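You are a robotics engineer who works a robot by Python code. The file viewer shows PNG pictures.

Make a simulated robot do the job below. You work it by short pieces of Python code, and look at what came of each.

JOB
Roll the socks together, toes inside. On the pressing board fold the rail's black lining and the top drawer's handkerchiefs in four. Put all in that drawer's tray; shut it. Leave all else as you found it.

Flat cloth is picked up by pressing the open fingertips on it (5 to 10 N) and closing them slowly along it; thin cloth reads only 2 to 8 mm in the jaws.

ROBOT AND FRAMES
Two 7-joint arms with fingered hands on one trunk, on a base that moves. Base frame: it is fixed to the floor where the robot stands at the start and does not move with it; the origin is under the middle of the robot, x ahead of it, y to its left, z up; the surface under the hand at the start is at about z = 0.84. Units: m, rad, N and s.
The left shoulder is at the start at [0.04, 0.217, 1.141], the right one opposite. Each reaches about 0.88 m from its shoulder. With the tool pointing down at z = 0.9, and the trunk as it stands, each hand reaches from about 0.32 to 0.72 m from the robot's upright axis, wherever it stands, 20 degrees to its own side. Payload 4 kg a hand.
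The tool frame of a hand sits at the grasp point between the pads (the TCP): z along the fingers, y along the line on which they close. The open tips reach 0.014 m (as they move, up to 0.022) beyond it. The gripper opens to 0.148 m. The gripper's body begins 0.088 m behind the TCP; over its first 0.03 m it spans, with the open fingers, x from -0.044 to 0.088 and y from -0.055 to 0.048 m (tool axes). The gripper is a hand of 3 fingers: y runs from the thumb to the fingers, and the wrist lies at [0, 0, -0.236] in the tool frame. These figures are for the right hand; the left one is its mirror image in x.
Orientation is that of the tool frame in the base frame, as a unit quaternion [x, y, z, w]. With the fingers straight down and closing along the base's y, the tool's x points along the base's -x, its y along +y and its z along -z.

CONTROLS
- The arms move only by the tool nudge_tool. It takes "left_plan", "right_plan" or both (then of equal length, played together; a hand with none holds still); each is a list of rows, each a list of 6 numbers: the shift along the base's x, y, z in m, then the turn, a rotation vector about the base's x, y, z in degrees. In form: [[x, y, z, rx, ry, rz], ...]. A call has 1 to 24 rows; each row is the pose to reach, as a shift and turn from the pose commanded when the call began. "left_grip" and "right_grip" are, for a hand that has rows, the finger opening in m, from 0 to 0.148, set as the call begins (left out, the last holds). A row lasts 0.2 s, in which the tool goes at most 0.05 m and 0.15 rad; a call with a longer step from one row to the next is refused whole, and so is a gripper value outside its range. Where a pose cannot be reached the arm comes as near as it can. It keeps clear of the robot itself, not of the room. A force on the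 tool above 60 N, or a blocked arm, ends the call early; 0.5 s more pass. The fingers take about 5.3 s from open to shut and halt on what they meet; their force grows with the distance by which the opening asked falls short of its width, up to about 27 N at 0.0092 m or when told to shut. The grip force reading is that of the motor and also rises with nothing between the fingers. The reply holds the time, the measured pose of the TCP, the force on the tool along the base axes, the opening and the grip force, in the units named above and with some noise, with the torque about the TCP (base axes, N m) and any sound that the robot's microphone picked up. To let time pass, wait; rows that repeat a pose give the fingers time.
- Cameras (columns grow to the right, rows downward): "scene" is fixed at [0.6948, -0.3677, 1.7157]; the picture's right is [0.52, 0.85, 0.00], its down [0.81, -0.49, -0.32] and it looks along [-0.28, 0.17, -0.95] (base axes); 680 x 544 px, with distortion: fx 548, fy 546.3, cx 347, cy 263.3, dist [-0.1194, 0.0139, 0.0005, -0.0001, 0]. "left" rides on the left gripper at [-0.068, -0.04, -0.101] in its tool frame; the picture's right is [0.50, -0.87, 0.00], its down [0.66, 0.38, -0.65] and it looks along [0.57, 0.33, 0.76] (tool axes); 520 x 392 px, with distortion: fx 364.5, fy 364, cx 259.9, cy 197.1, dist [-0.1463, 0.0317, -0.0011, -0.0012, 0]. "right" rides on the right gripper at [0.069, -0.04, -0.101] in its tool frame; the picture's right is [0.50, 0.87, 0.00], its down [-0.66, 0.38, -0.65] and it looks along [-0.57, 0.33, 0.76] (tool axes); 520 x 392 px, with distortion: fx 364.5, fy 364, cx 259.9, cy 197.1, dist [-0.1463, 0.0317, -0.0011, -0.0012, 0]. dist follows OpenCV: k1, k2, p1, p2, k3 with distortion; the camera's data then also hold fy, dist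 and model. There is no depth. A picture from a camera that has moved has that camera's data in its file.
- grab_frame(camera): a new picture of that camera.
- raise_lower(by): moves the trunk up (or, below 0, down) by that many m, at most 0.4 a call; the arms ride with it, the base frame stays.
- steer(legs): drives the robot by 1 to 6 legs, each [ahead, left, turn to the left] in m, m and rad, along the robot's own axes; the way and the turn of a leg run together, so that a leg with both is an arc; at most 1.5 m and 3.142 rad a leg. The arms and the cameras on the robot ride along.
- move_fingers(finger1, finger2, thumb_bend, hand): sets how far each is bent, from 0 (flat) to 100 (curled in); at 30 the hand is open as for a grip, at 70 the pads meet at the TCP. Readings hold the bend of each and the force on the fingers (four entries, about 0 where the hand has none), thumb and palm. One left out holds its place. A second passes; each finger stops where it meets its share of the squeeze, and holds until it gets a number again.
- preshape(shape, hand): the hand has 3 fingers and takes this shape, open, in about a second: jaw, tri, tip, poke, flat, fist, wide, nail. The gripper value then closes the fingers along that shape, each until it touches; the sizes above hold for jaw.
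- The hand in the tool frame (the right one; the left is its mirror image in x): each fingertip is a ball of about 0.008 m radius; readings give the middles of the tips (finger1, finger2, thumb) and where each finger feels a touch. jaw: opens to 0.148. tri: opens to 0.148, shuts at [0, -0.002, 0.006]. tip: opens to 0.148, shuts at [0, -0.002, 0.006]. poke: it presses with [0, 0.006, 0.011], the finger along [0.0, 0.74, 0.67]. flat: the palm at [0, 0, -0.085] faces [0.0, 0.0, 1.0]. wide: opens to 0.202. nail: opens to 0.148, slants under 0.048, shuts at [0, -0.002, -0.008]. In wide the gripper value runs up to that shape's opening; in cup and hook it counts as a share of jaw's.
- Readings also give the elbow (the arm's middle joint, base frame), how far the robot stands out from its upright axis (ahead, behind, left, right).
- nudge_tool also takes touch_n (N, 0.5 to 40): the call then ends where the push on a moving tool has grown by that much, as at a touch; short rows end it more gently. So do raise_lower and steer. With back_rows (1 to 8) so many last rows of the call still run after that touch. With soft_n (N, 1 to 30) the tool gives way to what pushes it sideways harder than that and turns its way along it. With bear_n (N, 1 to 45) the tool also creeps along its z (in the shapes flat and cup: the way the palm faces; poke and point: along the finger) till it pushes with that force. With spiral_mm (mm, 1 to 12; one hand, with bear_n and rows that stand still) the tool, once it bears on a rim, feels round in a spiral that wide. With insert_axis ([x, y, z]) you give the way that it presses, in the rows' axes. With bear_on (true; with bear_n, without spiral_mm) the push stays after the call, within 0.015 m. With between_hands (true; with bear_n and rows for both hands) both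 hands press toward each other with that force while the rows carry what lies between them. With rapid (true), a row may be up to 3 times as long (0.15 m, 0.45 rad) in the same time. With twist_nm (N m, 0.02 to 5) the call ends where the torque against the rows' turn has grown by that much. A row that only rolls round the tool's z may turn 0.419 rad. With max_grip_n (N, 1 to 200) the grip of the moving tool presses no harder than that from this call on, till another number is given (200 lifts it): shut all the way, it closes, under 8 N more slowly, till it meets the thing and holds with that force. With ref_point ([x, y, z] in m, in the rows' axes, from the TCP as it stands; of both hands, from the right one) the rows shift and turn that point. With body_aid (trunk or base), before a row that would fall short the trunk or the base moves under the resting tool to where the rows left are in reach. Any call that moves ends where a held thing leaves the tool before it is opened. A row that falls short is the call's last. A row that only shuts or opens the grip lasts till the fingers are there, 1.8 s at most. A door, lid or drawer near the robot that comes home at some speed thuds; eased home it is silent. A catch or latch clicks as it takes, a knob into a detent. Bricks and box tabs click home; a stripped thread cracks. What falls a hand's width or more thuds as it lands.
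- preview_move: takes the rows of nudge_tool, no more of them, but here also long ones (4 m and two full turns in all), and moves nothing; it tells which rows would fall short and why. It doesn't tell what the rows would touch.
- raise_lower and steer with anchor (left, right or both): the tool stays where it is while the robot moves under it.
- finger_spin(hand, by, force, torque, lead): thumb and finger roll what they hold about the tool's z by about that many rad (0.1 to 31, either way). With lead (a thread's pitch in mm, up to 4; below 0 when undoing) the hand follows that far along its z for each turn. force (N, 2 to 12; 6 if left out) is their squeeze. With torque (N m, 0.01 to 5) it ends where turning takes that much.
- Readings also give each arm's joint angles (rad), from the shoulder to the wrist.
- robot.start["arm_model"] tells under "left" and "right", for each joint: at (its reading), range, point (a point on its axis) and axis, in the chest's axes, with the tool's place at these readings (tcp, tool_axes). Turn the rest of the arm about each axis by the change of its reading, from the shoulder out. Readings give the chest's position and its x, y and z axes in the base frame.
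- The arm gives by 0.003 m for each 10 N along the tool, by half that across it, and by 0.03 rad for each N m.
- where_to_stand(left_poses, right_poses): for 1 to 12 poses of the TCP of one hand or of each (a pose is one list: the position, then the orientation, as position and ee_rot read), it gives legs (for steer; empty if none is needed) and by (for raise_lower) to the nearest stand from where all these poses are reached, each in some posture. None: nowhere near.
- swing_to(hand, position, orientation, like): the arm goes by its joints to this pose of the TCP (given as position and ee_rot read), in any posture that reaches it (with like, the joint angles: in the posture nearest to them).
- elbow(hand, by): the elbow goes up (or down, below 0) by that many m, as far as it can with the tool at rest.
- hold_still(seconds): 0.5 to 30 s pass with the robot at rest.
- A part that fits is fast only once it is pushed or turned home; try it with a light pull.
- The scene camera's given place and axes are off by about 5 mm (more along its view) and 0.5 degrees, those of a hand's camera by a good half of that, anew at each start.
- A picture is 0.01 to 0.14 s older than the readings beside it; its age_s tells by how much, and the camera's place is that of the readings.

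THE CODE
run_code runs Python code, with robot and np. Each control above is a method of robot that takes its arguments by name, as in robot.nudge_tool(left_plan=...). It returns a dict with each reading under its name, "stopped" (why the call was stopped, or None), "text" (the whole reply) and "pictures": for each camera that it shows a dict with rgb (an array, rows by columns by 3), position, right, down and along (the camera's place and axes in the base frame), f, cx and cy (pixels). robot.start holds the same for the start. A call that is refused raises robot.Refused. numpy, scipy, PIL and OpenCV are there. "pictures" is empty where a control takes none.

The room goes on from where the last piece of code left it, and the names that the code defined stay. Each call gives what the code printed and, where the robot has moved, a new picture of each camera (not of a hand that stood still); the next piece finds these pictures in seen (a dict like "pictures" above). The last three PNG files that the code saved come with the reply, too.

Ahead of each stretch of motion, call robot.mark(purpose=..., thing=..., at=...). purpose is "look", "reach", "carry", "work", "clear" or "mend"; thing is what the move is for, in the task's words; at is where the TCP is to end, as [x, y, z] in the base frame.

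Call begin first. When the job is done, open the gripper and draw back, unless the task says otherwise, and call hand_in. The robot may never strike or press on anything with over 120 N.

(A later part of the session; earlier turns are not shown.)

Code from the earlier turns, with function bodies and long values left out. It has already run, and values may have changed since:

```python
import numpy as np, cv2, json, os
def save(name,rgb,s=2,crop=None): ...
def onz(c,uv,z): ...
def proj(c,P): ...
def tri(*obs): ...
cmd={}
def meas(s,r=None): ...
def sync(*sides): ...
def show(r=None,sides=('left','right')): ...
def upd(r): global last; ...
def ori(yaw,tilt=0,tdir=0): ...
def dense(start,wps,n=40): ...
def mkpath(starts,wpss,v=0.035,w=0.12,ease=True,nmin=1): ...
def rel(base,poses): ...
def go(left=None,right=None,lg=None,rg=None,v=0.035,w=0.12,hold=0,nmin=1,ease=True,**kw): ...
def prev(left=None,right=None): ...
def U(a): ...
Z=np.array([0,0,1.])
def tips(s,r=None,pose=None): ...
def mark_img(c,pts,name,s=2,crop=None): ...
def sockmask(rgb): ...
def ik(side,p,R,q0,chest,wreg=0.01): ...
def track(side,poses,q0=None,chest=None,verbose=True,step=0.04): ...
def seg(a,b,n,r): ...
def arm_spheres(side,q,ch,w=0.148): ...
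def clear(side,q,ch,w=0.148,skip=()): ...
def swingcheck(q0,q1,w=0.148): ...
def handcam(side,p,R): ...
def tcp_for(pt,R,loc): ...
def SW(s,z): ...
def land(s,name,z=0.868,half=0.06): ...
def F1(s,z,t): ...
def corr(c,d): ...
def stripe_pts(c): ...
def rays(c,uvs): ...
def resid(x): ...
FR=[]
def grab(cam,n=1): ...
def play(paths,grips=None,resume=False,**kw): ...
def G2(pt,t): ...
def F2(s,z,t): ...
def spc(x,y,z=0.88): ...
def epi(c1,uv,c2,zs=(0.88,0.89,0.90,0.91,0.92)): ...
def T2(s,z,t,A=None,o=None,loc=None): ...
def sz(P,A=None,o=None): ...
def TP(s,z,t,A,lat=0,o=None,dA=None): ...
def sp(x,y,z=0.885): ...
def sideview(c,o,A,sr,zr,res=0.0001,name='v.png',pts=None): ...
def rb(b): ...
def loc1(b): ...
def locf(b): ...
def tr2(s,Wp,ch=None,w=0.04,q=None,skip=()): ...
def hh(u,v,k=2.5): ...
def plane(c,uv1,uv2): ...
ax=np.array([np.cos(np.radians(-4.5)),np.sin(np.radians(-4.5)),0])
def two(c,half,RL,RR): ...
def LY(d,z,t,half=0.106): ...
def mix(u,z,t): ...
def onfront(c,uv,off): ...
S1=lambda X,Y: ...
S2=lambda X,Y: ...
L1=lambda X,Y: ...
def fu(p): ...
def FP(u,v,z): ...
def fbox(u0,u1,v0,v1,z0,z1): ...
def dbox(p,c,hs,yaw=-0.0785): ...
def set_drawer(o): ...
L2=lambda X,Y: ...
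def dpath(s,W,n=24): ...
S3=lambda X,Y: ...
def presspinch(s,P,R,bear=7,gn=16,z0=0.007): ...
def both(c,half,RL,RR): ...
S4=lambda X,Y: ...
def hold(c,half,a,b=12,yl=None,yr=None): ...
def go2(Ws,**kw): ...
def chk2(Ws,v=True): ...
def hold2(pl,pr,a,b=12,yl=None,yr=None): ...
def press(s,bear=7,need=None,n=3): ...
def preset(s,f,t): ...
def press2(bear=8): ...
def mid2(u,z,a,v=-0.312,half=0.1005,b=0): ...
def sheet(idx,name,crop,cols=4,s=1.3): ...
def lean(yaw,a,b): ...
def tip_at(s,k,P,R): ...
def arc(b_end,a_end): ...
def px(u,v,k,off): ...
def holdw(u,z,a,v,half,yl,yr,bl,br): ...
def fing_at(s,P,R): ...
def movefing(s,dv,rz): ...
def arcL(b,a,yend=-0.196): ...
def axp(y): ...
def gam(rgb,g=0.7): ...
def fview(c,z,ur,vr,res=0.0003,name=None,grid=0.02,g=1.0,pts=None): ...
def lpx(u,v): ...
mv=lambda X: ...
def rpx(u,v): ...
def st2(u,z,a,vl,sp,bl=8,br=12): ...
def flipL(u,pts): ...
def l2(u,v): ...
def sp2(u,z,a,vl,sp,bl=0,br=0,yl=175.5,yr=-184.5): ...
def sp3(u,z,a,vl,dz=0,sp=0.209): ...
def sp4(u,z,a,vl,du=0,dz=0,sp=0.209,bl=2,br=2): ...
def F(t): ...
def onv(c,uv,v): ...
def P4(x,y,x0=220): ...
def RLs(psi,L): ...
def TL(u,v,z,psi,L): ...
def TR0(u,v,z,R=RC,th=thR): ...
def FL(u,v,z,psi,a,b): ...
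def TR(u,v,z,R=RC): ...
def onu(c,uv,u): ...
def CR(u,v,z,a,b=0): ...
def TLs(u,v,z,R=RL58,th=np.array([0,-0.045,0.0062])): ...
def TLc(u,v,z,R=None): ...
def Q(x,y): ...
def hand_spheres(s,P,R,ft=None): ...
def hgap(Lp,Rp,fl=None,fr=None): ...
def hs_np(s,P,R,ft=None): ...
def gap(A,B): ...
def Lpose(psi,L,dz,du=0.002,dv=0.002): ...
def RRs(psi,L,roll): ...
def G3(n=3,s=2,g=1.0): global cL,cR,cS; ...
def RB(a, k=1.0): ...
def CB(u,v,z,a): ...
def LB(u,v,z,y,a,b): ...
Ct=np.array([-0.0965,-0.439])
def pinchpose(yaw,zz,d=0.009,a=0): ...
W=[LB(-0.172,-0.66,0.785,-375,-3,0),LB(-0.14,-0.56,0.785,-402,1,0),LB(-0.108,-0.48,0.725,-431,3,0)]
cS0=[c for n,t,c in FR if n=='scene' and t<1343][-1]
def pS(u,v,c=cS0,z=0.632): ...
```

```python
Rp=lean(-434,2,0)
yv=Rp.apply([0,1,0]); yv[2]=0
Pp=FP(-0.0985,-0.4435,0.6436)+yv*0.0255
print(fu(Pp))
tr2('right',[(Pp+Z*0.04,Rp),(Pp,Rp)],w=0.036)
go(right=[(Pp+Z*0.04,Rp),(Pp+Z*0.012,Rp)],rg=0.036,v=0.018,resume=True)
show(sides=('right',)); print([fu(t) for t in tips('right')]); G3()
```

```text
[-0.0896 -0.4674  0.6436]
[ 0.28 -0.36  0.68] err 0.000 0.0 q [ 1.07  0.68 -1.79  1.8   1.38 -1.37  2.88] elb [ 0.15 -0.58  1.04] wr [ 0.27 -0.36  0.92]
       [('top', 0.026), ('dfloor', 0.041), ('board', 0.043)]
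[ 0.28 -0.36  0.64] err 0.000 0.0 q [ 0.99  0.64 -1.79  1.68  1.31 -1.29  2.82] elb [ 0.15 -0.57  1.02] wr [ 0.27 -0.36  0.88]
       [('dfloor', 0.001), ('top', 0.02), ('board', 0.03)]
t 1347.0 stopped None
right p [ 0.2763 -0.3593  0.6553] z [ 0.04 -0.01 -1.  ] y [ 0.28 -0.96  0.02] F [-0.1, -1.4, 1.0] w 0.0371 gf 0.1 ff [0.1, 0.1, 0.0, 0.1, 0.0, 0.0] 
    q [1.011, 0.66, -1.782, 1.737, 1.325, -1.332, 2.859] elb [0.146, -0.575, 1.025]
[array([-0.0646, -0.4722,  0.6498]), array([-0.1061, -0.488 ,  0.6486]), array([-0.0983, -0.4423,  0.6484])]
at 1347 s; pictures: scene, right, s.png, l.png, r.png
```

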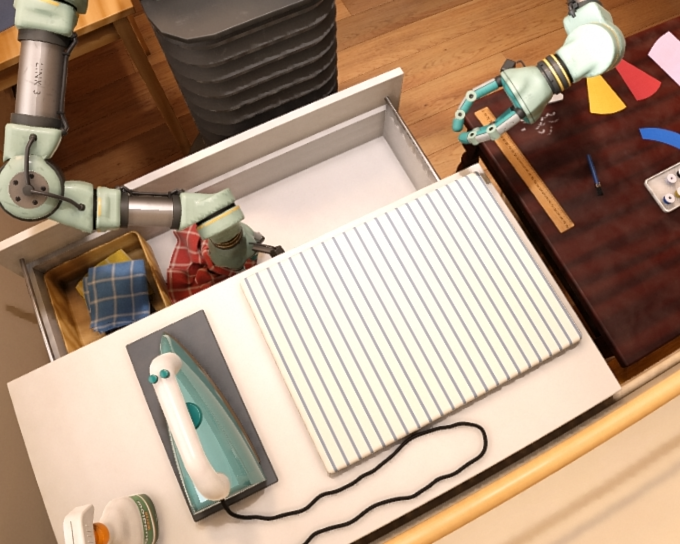

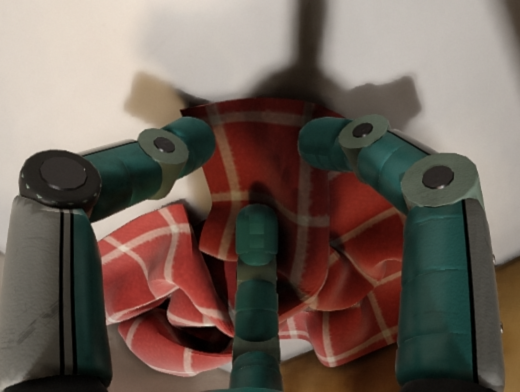

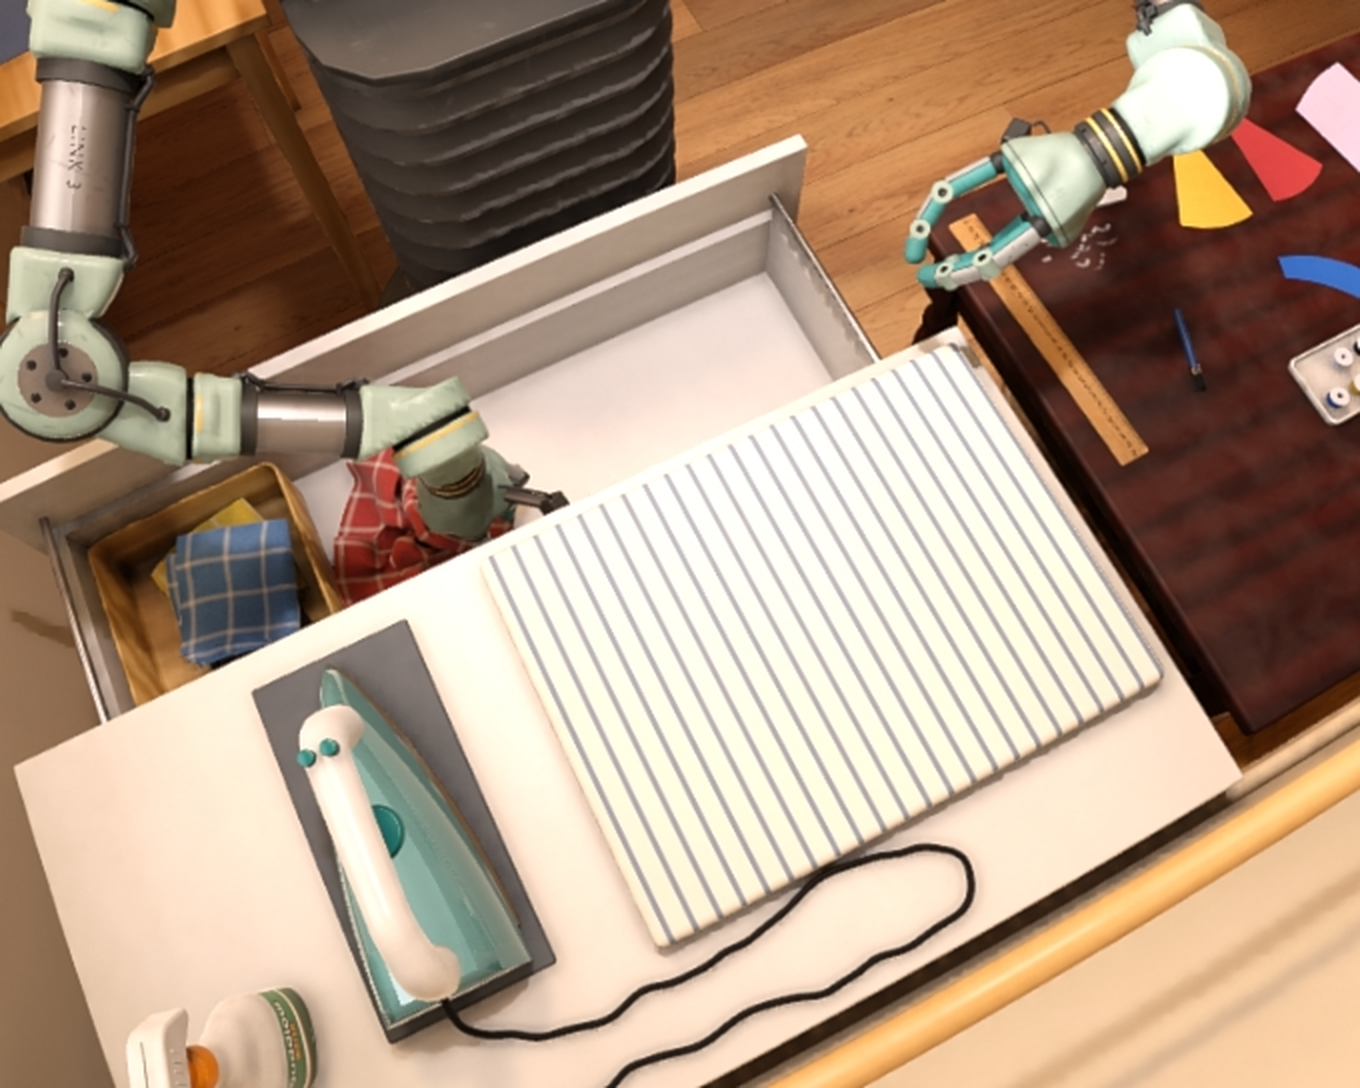

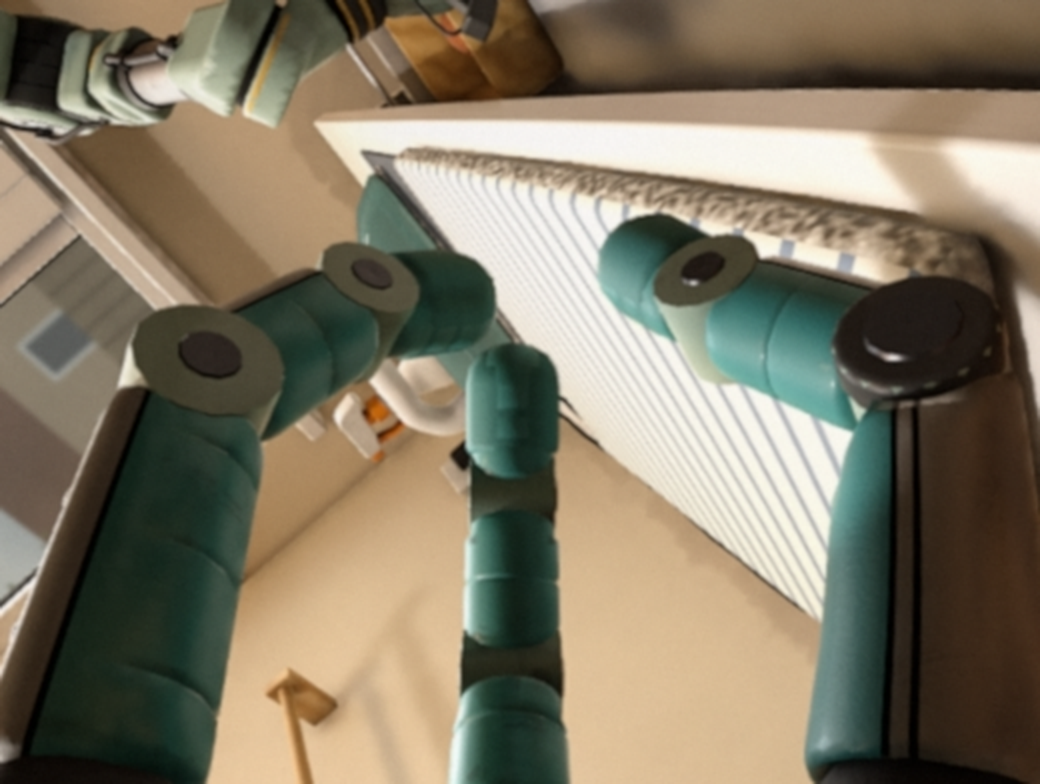

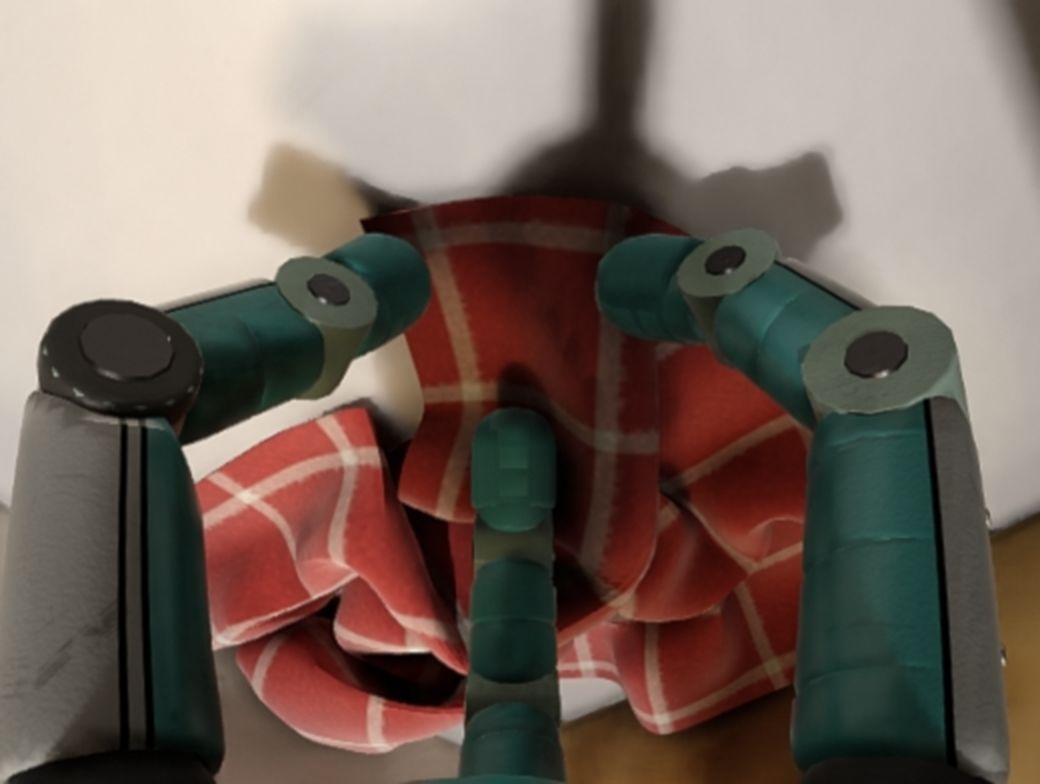

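```python
for z in (0.628,0.634,0.64): print(fu(onz(cR,(180,110),z)))
presspinch('right',Pp,Rp,bear=8,gn=14,z0=0.003)
show(sides=('right',)); G3()
```

```text
[-0.1011 -0.436   0.628 ]
[-0.0984 -0.4345  0.634 ]
[-0.0956 -0.4331  0.64  ]
pressed [0.2765, -0.3582, 0.644] [-0.2, -1.1, 9.3] [0.1, 0.0, 0.0, 0.0, 0.1, 0.0] [[0.3007, -0.3645, 0.6385], [0.259, -0.377, 0.6376], [0.2702, -0.3346, 0.6379]]
shut [0.2777, -0.3582, 0.6444] [-0.2, -1.6, 7.3] 0.0 13.5 [0.1, 0.0, 0.1, 0.1, 0.0, 0.0]
t 1352.1 stopped None
right p [ 0.2777 -0.3582  0.6444] z [ 0.04 -0.   -1.  ] y [ 0.28 -0.96  0.02] F [-0.2, -1.6, 7.3] w 0.0 gf 13.5 ff [0.1, 0.0, 0.1, 0.1, 0.0, 0.0] 
    q [0.988, 0.646, -1.777, 1.698, 1.306, -1.307, 2.836] elb [0.145, -0.57, 1.017]
at 1352 s; pictures: scene, right, s.png, l.png, r.png
```

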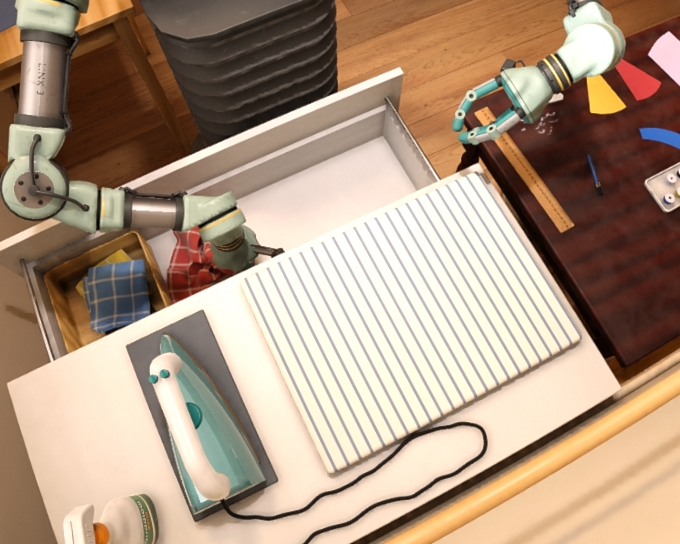

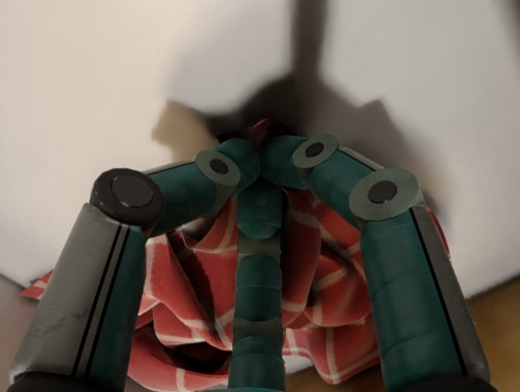

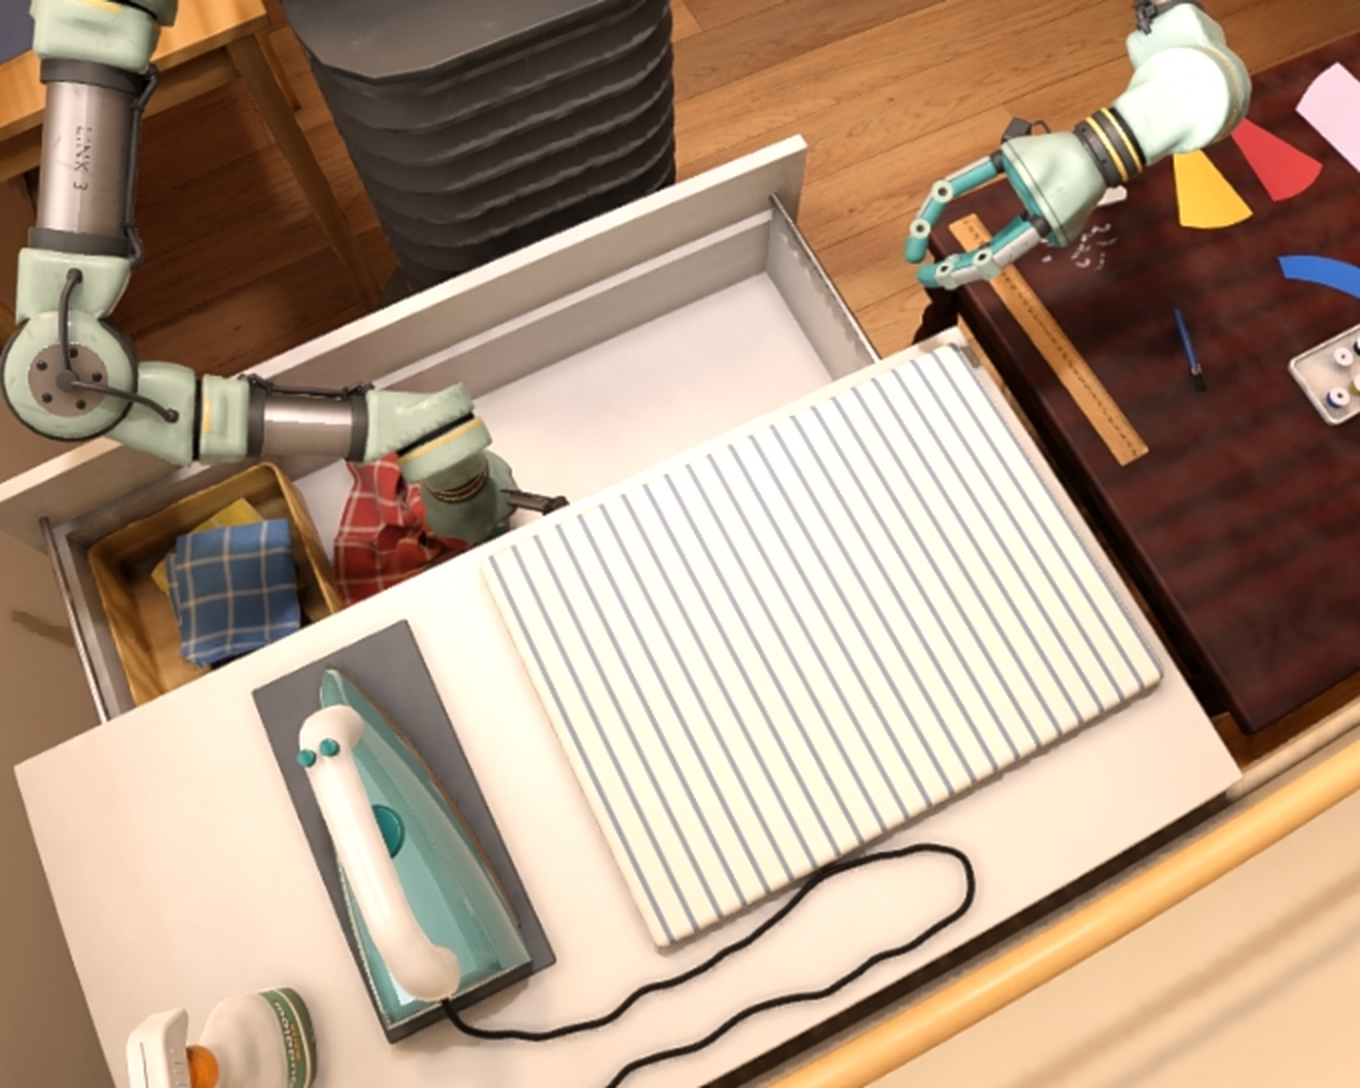

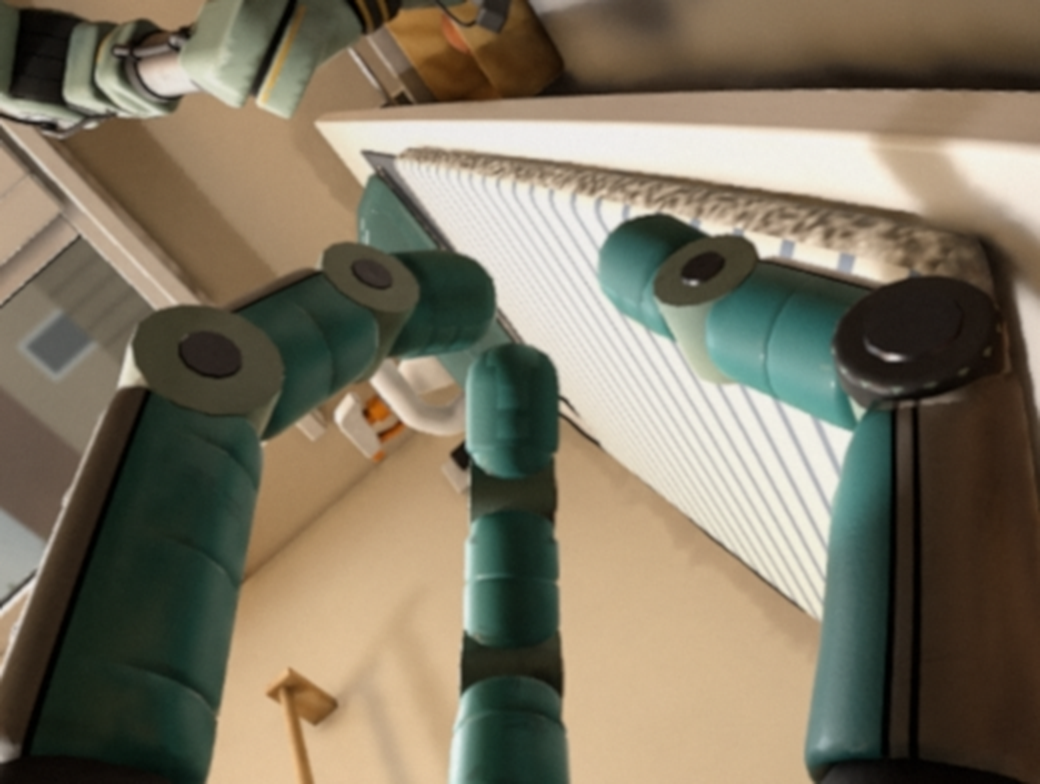

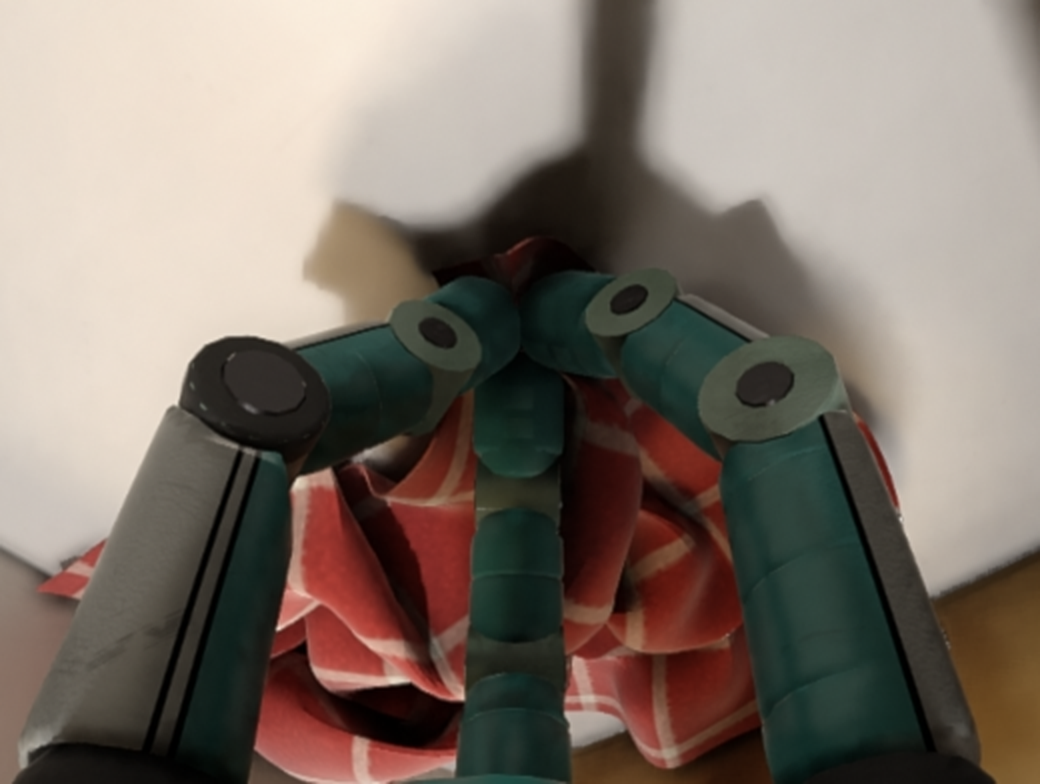

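```python
robot.mark(purpose='carry',thing='red handkerchief',at=list(FP(-0.125,-0.35,1.04)))
p0,R0=cmd['right']
go(right=[(p0+Z*0.045-ax*0.012,R0)],v=0.012,resume=True)
show(sides=('right',)); G3()
```

```text
t 1353.7 stopped None
right p [ 0.2646 -0.3584  0.6852] z [ 0.04 -0.   -1.  ] y [ 0.28 -0.96  0.01] F [0.2, -1.9, 0.2] w 0.0 gf 14.1 ff [0.0, 0.0, 0.0, 0.1, 0.0, 0.1] 
    q [1.052, 0.702, -1.78, 1.861, 1.358, -1.408, 2.939] elb [0.145, -0.587, 1.039]
at 1354 s; pictures: scene, right, s.png, l.png, r.png
```

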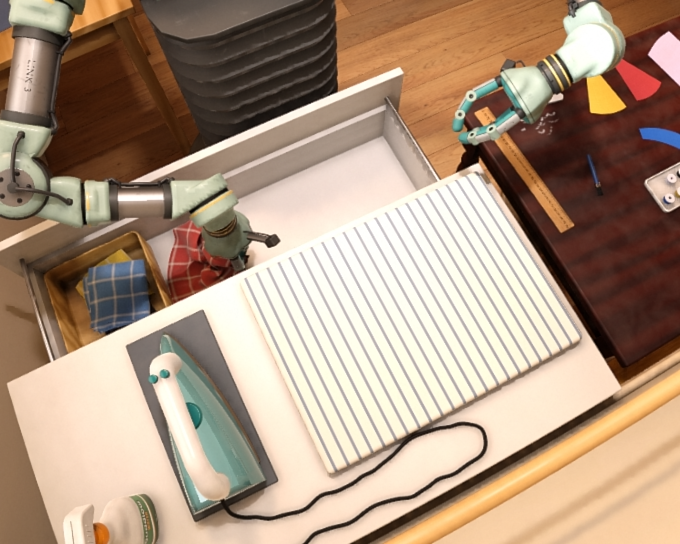

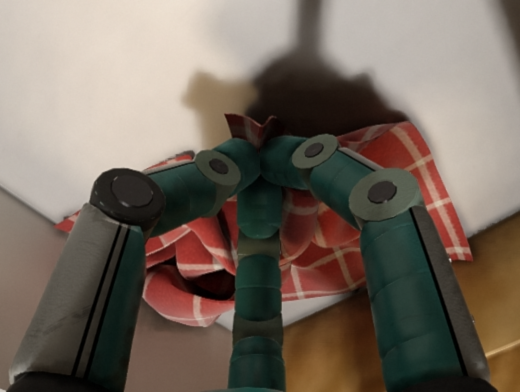

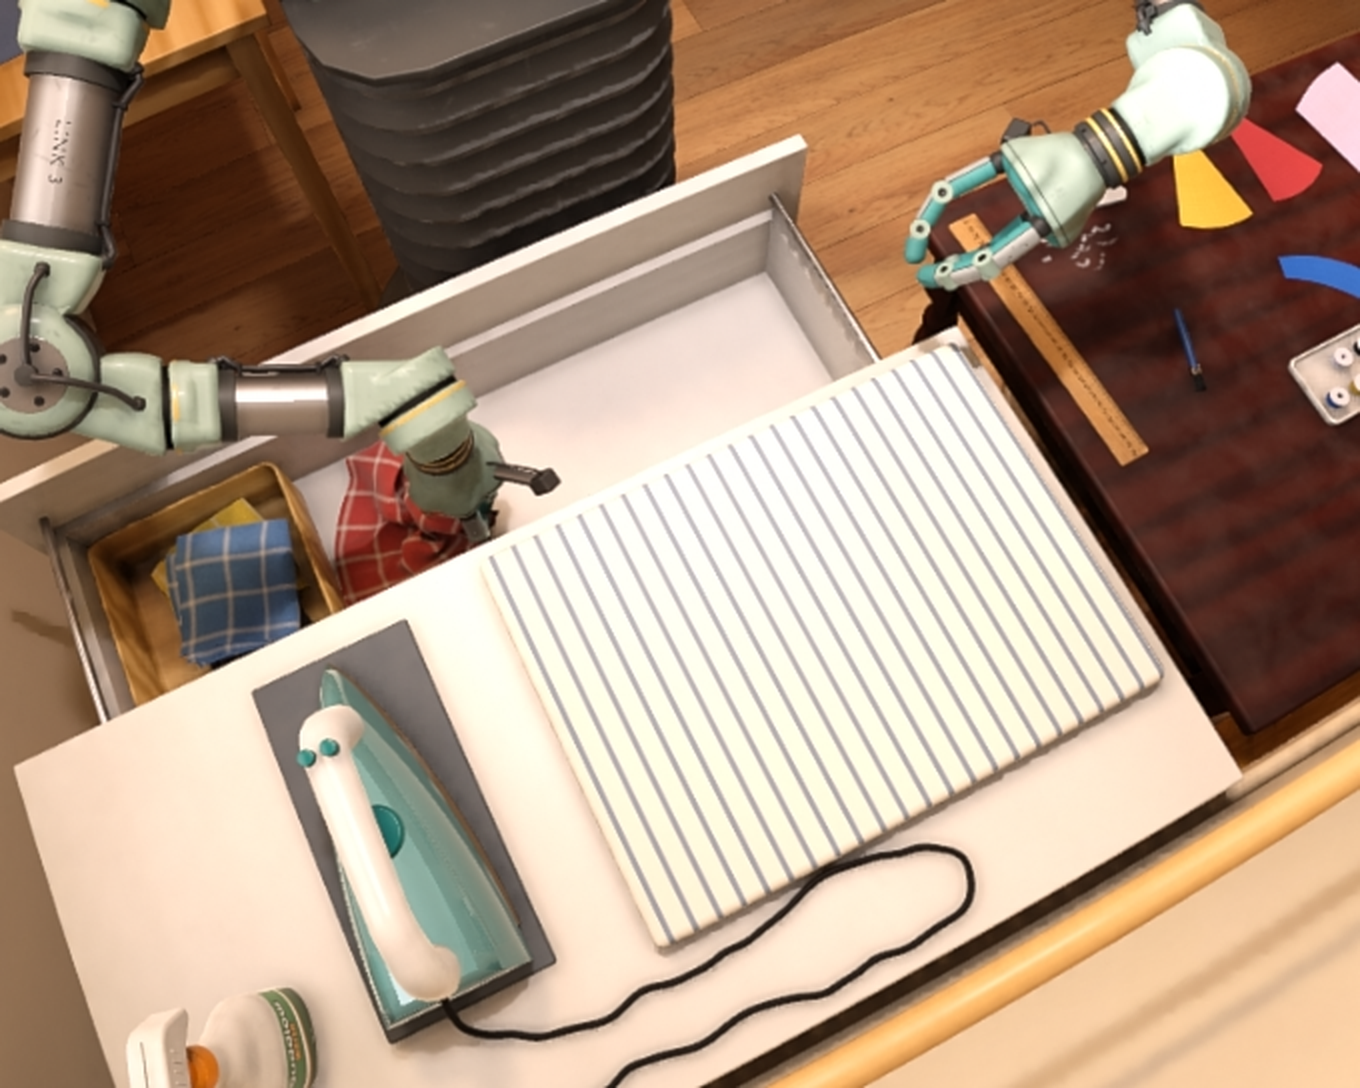

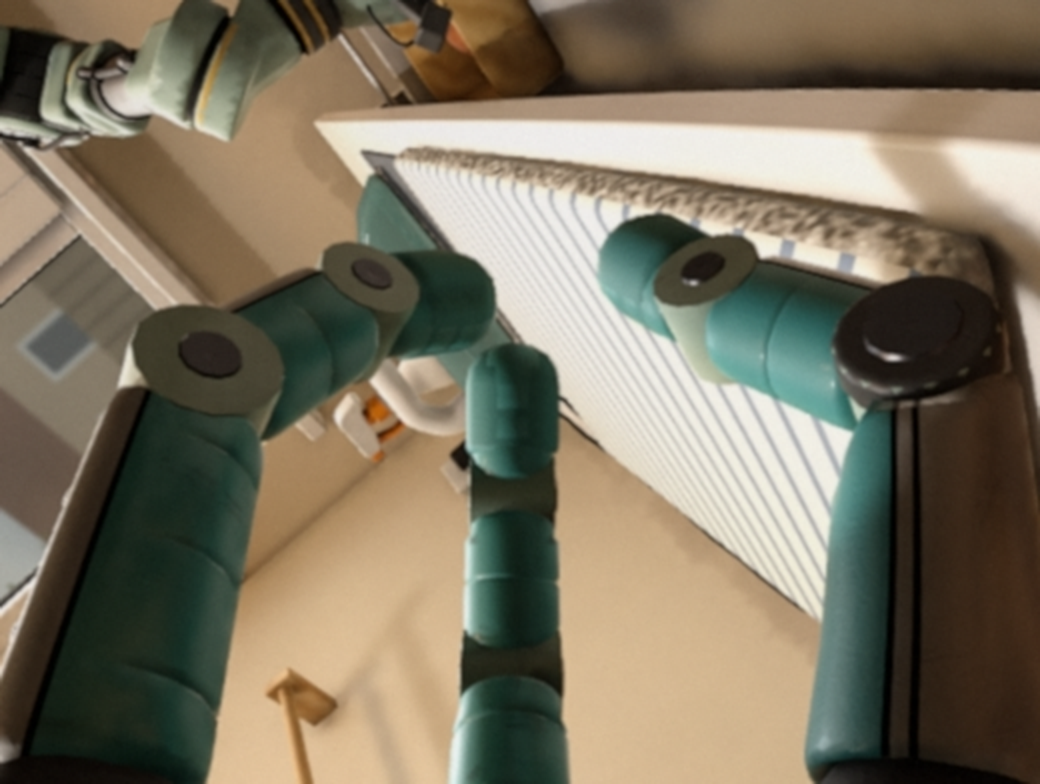

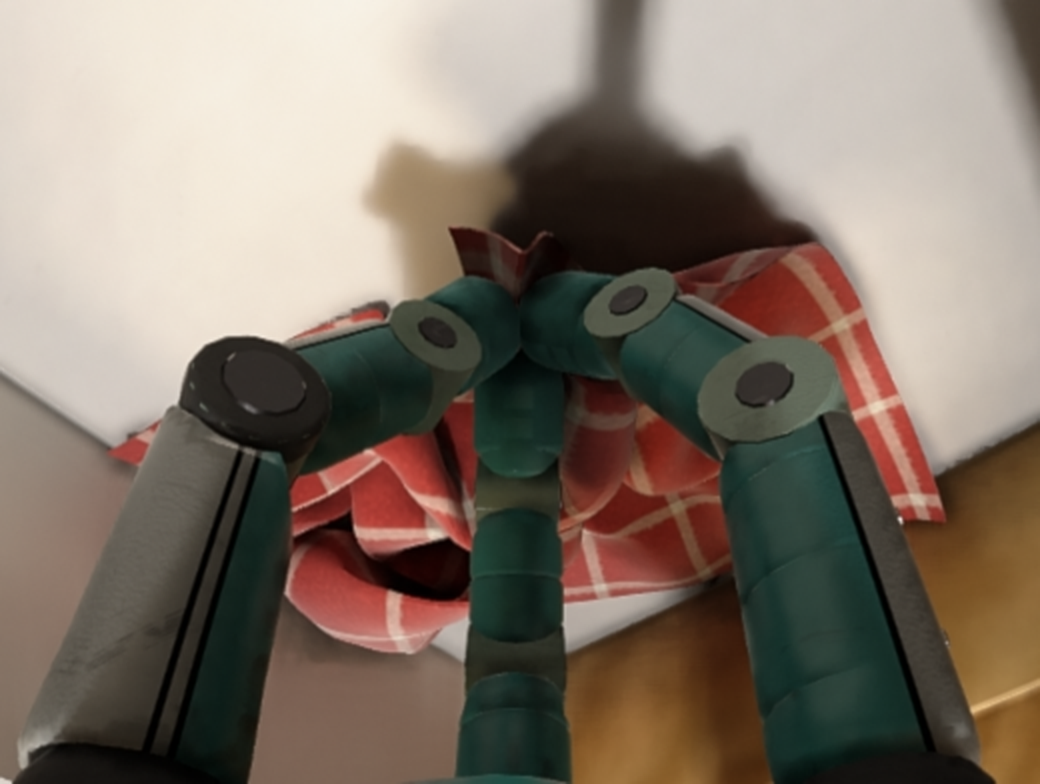

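```python
WR=[LB(-0.125,-0.46,0.76,-422,1,0),LB(-0.13,-0.43,0.87,-385,0,0),LB(-0.127,-0.39,0.97,-320,0,0),LB(-0.125,-0.35,1.04,-250,0,0)]
WL=[(FP(-0.04,-0.045,0.945),ori(250,60,88)),(FP(-0.07,-0.06,0.94),ori(225,59,90)),(FP(-0.09,-0.09,0.915),ori(200,58,93)),(FP(-0.10,-0.12,0.88),ori(185,58,95))]
tr2('right',WR,w=0); tr2('left',WL,w=0.03)
prev(left=WL,right=WR)
```

```text
[ 0.24 -0.35  0.76] err 0.000 0.0 q [ 1.2   0.75 -1.8   2.08  1.52 -1.54  2.89] elb [ 0.15 -0.6   1.08] wr [ 0.24 -0.35  1.  ]
       [('top', 0.072), ('board', 0.084), ('panel', 0.101)]
[ 0.24 -0.32  0.87] err 0.000 0.0 q [ 1.46  0.7  -1.76  2.24  1.86 -1.7   2.43] elb [ 0.19 -0.59  1.16] wr [ 0.24 -0.32  1.11]
       [('top', 0.104), ('board', 0.11), ('panel', 0.118)]
[ 0.24 -0.28  0.97] err 0.000 0.0 q [ 1.61  0.59 -1.56  2.23  2.22 -1.91  1.48] elb [ 0.21 -0.56  1.2 ] wr [ 0.24 -0.28  1.21]
       [('board', 0.161), ('top', 0.162), ('panel', 0.19)]
[ 0.25 -0.24  1.04] err 0.000 0.0 q [ 1.61  0.45 -1.32  2.14  2.54 -2.22  0.5 ] elb [ 0.24 -0.51  1.21] wr [ 0.25 -0.24  1.28]
       [('board', 0.211), ('top', 0.218), ('handle', 0.234)]
[0.36 0.06 0.94] err 0.000 0.0 q [ 0.88  1.13 -1.03  1.68 -1.21  1.28  1.13] elb [0.12 0.39 1.09] wr [0.37 0.26 1.06]
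       [('board', 0.07), ('top', 0.076), ('dleft', 0.156)]
[0.33 0.05 0.94] err 0.000 0.0 q [ 0.79  1.19 -0.98  1.85 -1.23  1.13  0.8 ] elb [0.09 0.4  1.09] wr [0.33 0.25 1.06]
       [('board', 0.078), ('top', 0.085), ('dleft', 0.156)]
[0.31 0.02 0.92] err 0.000 0.0 q [ 0.69  1.18 -0.98  1.99 -1.33  0.94  0.51] elb [0.08 0.4  1.08] wr [0.29 0.22 1.04]
       [('board', 0.078), ('top', 0.083), ('dleft', 0.135)]
[ 0.29 -0.01  0.88] err 0.000 0.0 q [ 0.62  1.12 -1.01  2.03 -1.45  0.8   0.35] elb [0.09 0.39 1.05] wr [0.28 0.19 1.  ]
       [('top', 0.069), ('board', 0.072), ('dleft', 0.095)]
right hand would fall short: row 4 (row 4: joint 3, 7 at its end (1 is at the shoulder); short by 0.041 m and 2.688 rad; another posture of the arm reaches the last pose; with body_aid the robot looks for a place from which the rows are in reach)
left fingertips at the last pose, as now bent (base frame): [[0.287, -0.011, 0.862], [0.287, -0.021, 0.879], [0.32, -0.013, 0.87]]
right fingertips at the last pose, as now bent (base frame): [[0.24, -0.238, 1.03], [0.254, -0.232, 1.031], [0.251, -0.247, 1.03]]
at 1354 s; pictures: scene
```

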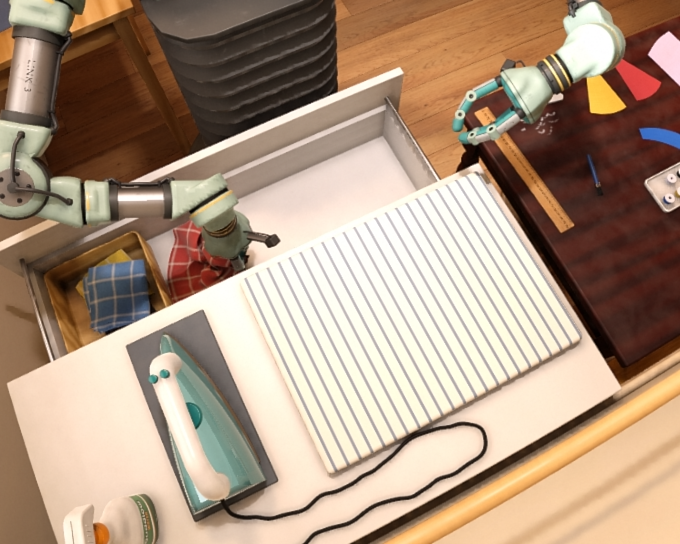

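```python
WR=[LB(-0.125,-0.46,0.76,-422,1,0),LB(-0.13,-0.43,0.87,-388,0,0),LB(-0.127,-0.39,0.97,-330,0,0),LB(-0.125,-0.35,1.04,-270,0,0)]
if 'every row' in prev(left=WL,right=WR)['text']:
    go(left=WL,right=WR,lg=0.03,v=0.025,w=0.11,resume=True)
    robot.hold_still(seconds=1.0)
show(); G3()
```

```text
every row is in reach
left fingertips at the last pose, as now bent (base frame): [[0.287, -0.011, 0.862], [0.287, -0.021, 0.879], [0.32, -0.013, 0.87]]
right fingertips at the last pose, as now bent (base frame): [[0.241, -0.235, 1.03], [0.257, -0.234, 1.031], [0.249, -0.247, 1.03]]
t 1360.9 stopped None
left p [ 0.2924 -0.0103  0.8738] z [ 0.07 -0.84 -0.53] y [-1.   -0.09 -0.  ] F [1.1, 0.0, 1.0] w 0.031 gf 0.0 ff [0.0, 0.0, 0.1, 0.0, 0.1, 0.1] 
    q [0.595, 1.126, -1.002, 2.033, -1.447, 0.798, 0.333] elb [0.081, 0.386, 1.053]
right p [ 0.2491 -0.2392  1.0364] z [ 0.  0. -1.] y [0. 1. 0.] F [-0.4, -1.7, 0.8] w 0.0 gf 14.4 ff [0.1, 0.1, 0.0, 0.1, 0.1, 0.0] 
    q [1.66, 0.457, -1.381, 2.159, 2.491, -2.124, 0.803] elb [0.234, -0.516, 1.228]
at 1362 s; pictures: scene, right, left, s.png, l.png, r.png
```

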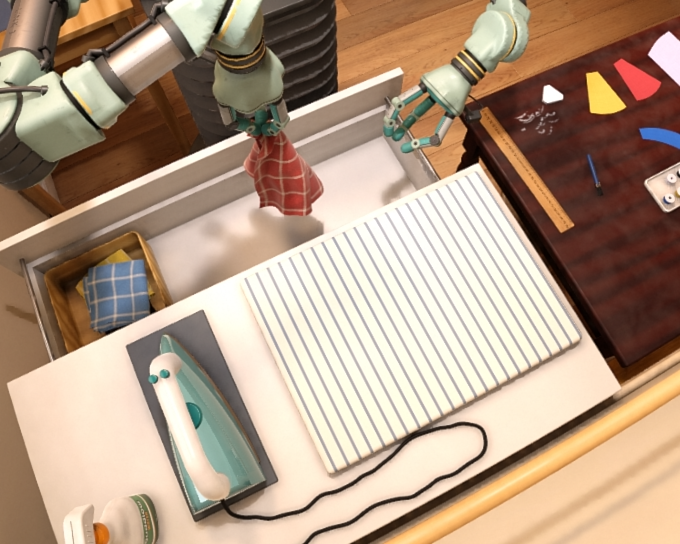

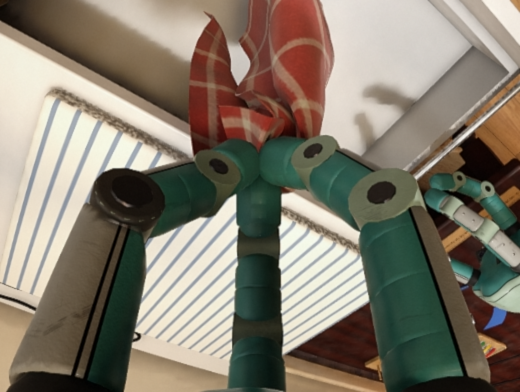

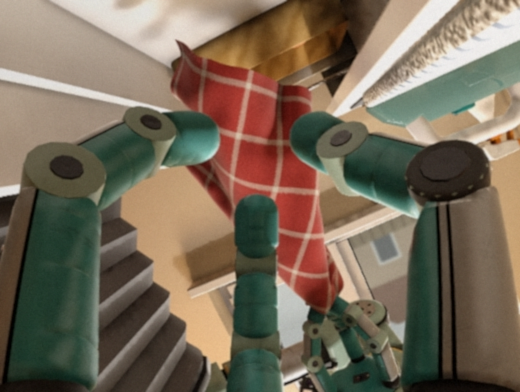

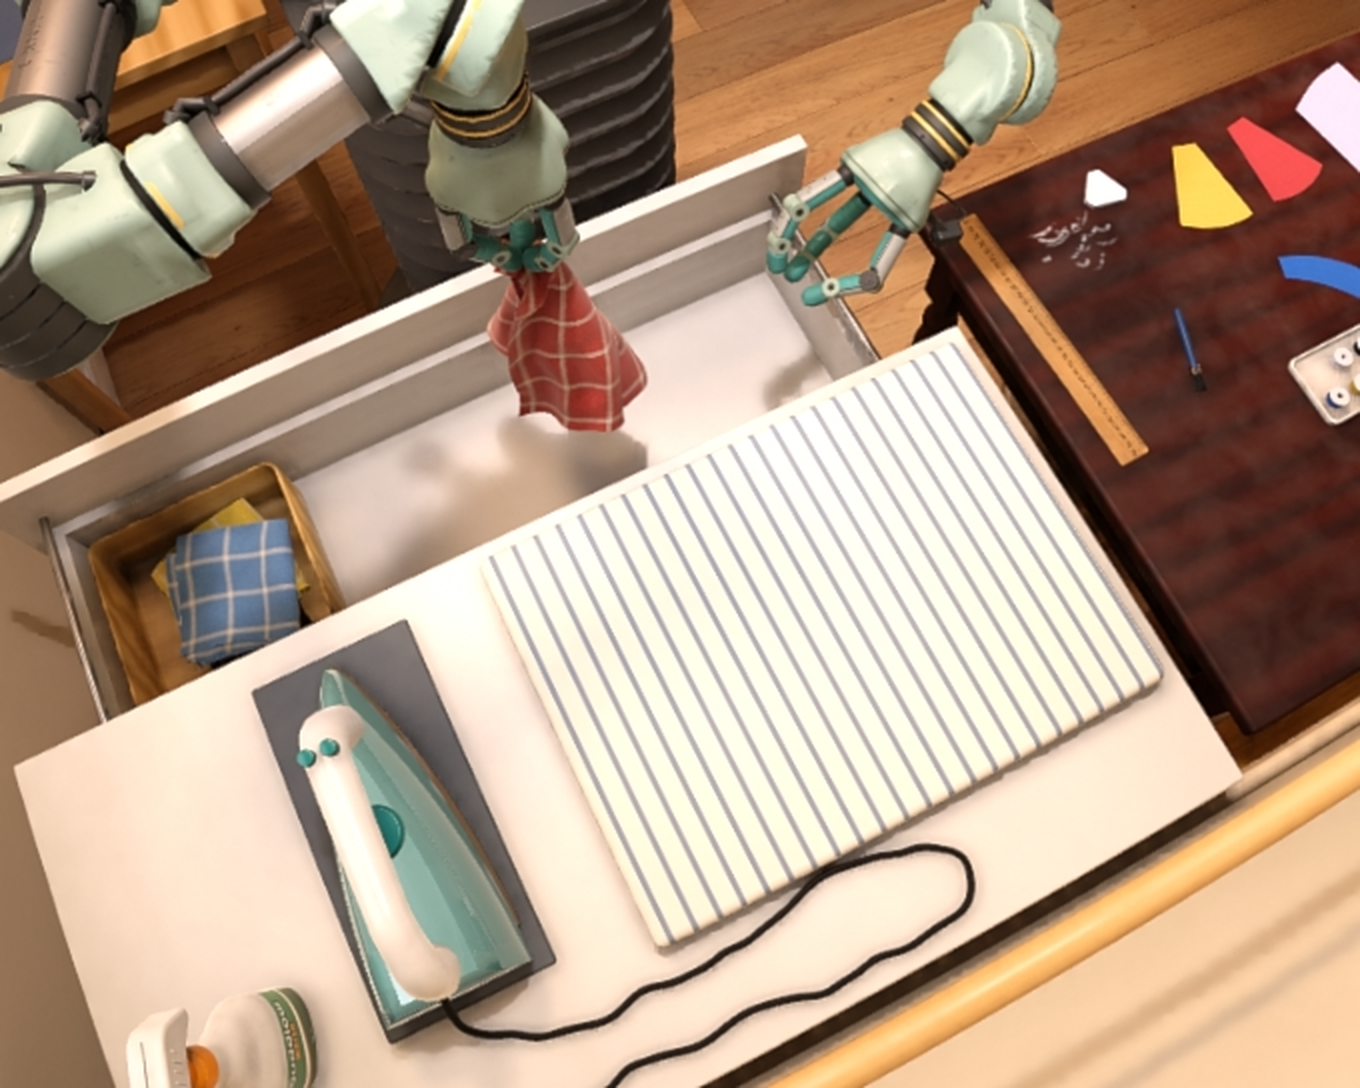

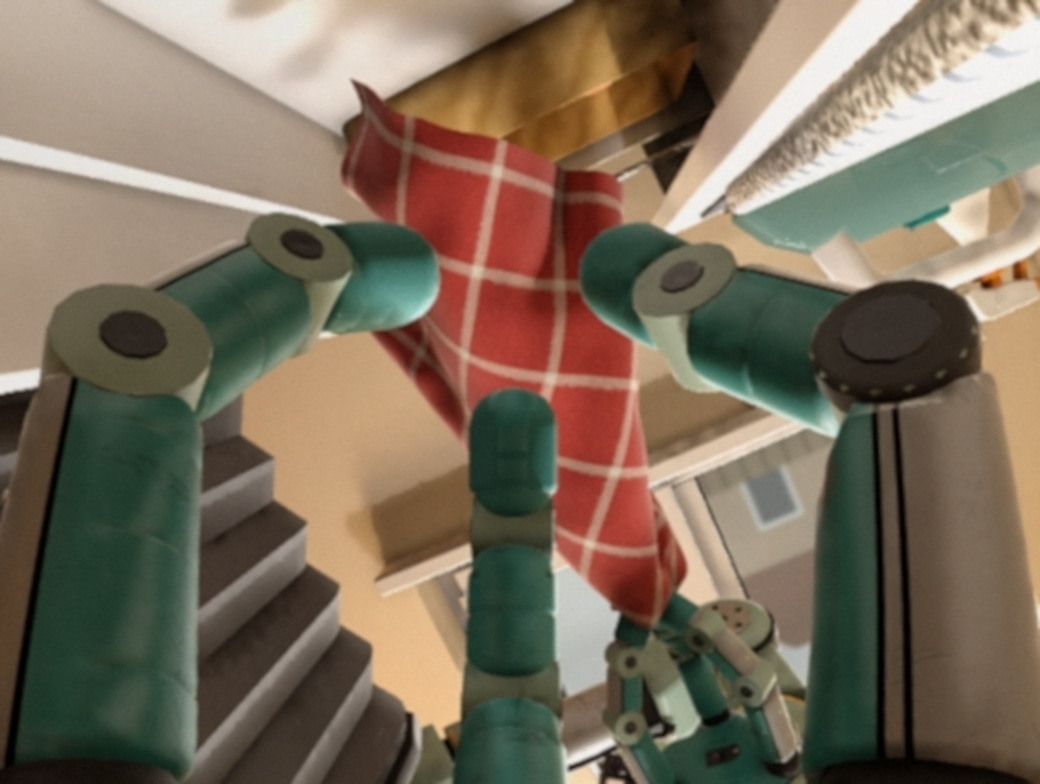

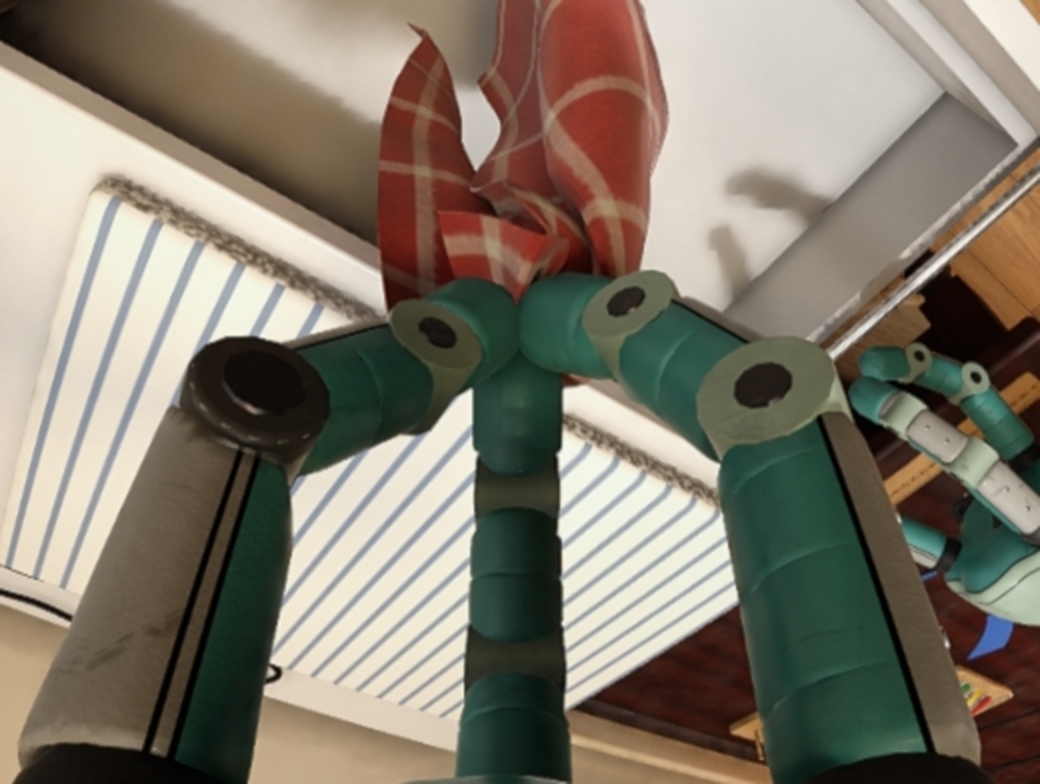

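```python
cS=grab('scene',8); cR=grab('right',6); cL=grab('left',6)
save('s.png',gam(cS['rgb'],0.8),9,(230,115,340,230))
save('r.png',gam(cR['rgb'],0.8),5,(160,0,360,200))
save('l.png',gam(cL['rgb'],0.8),4,(140,20,380,330))
```

```text
at 1362 s; pictures: s.png, r.png, l.png
```

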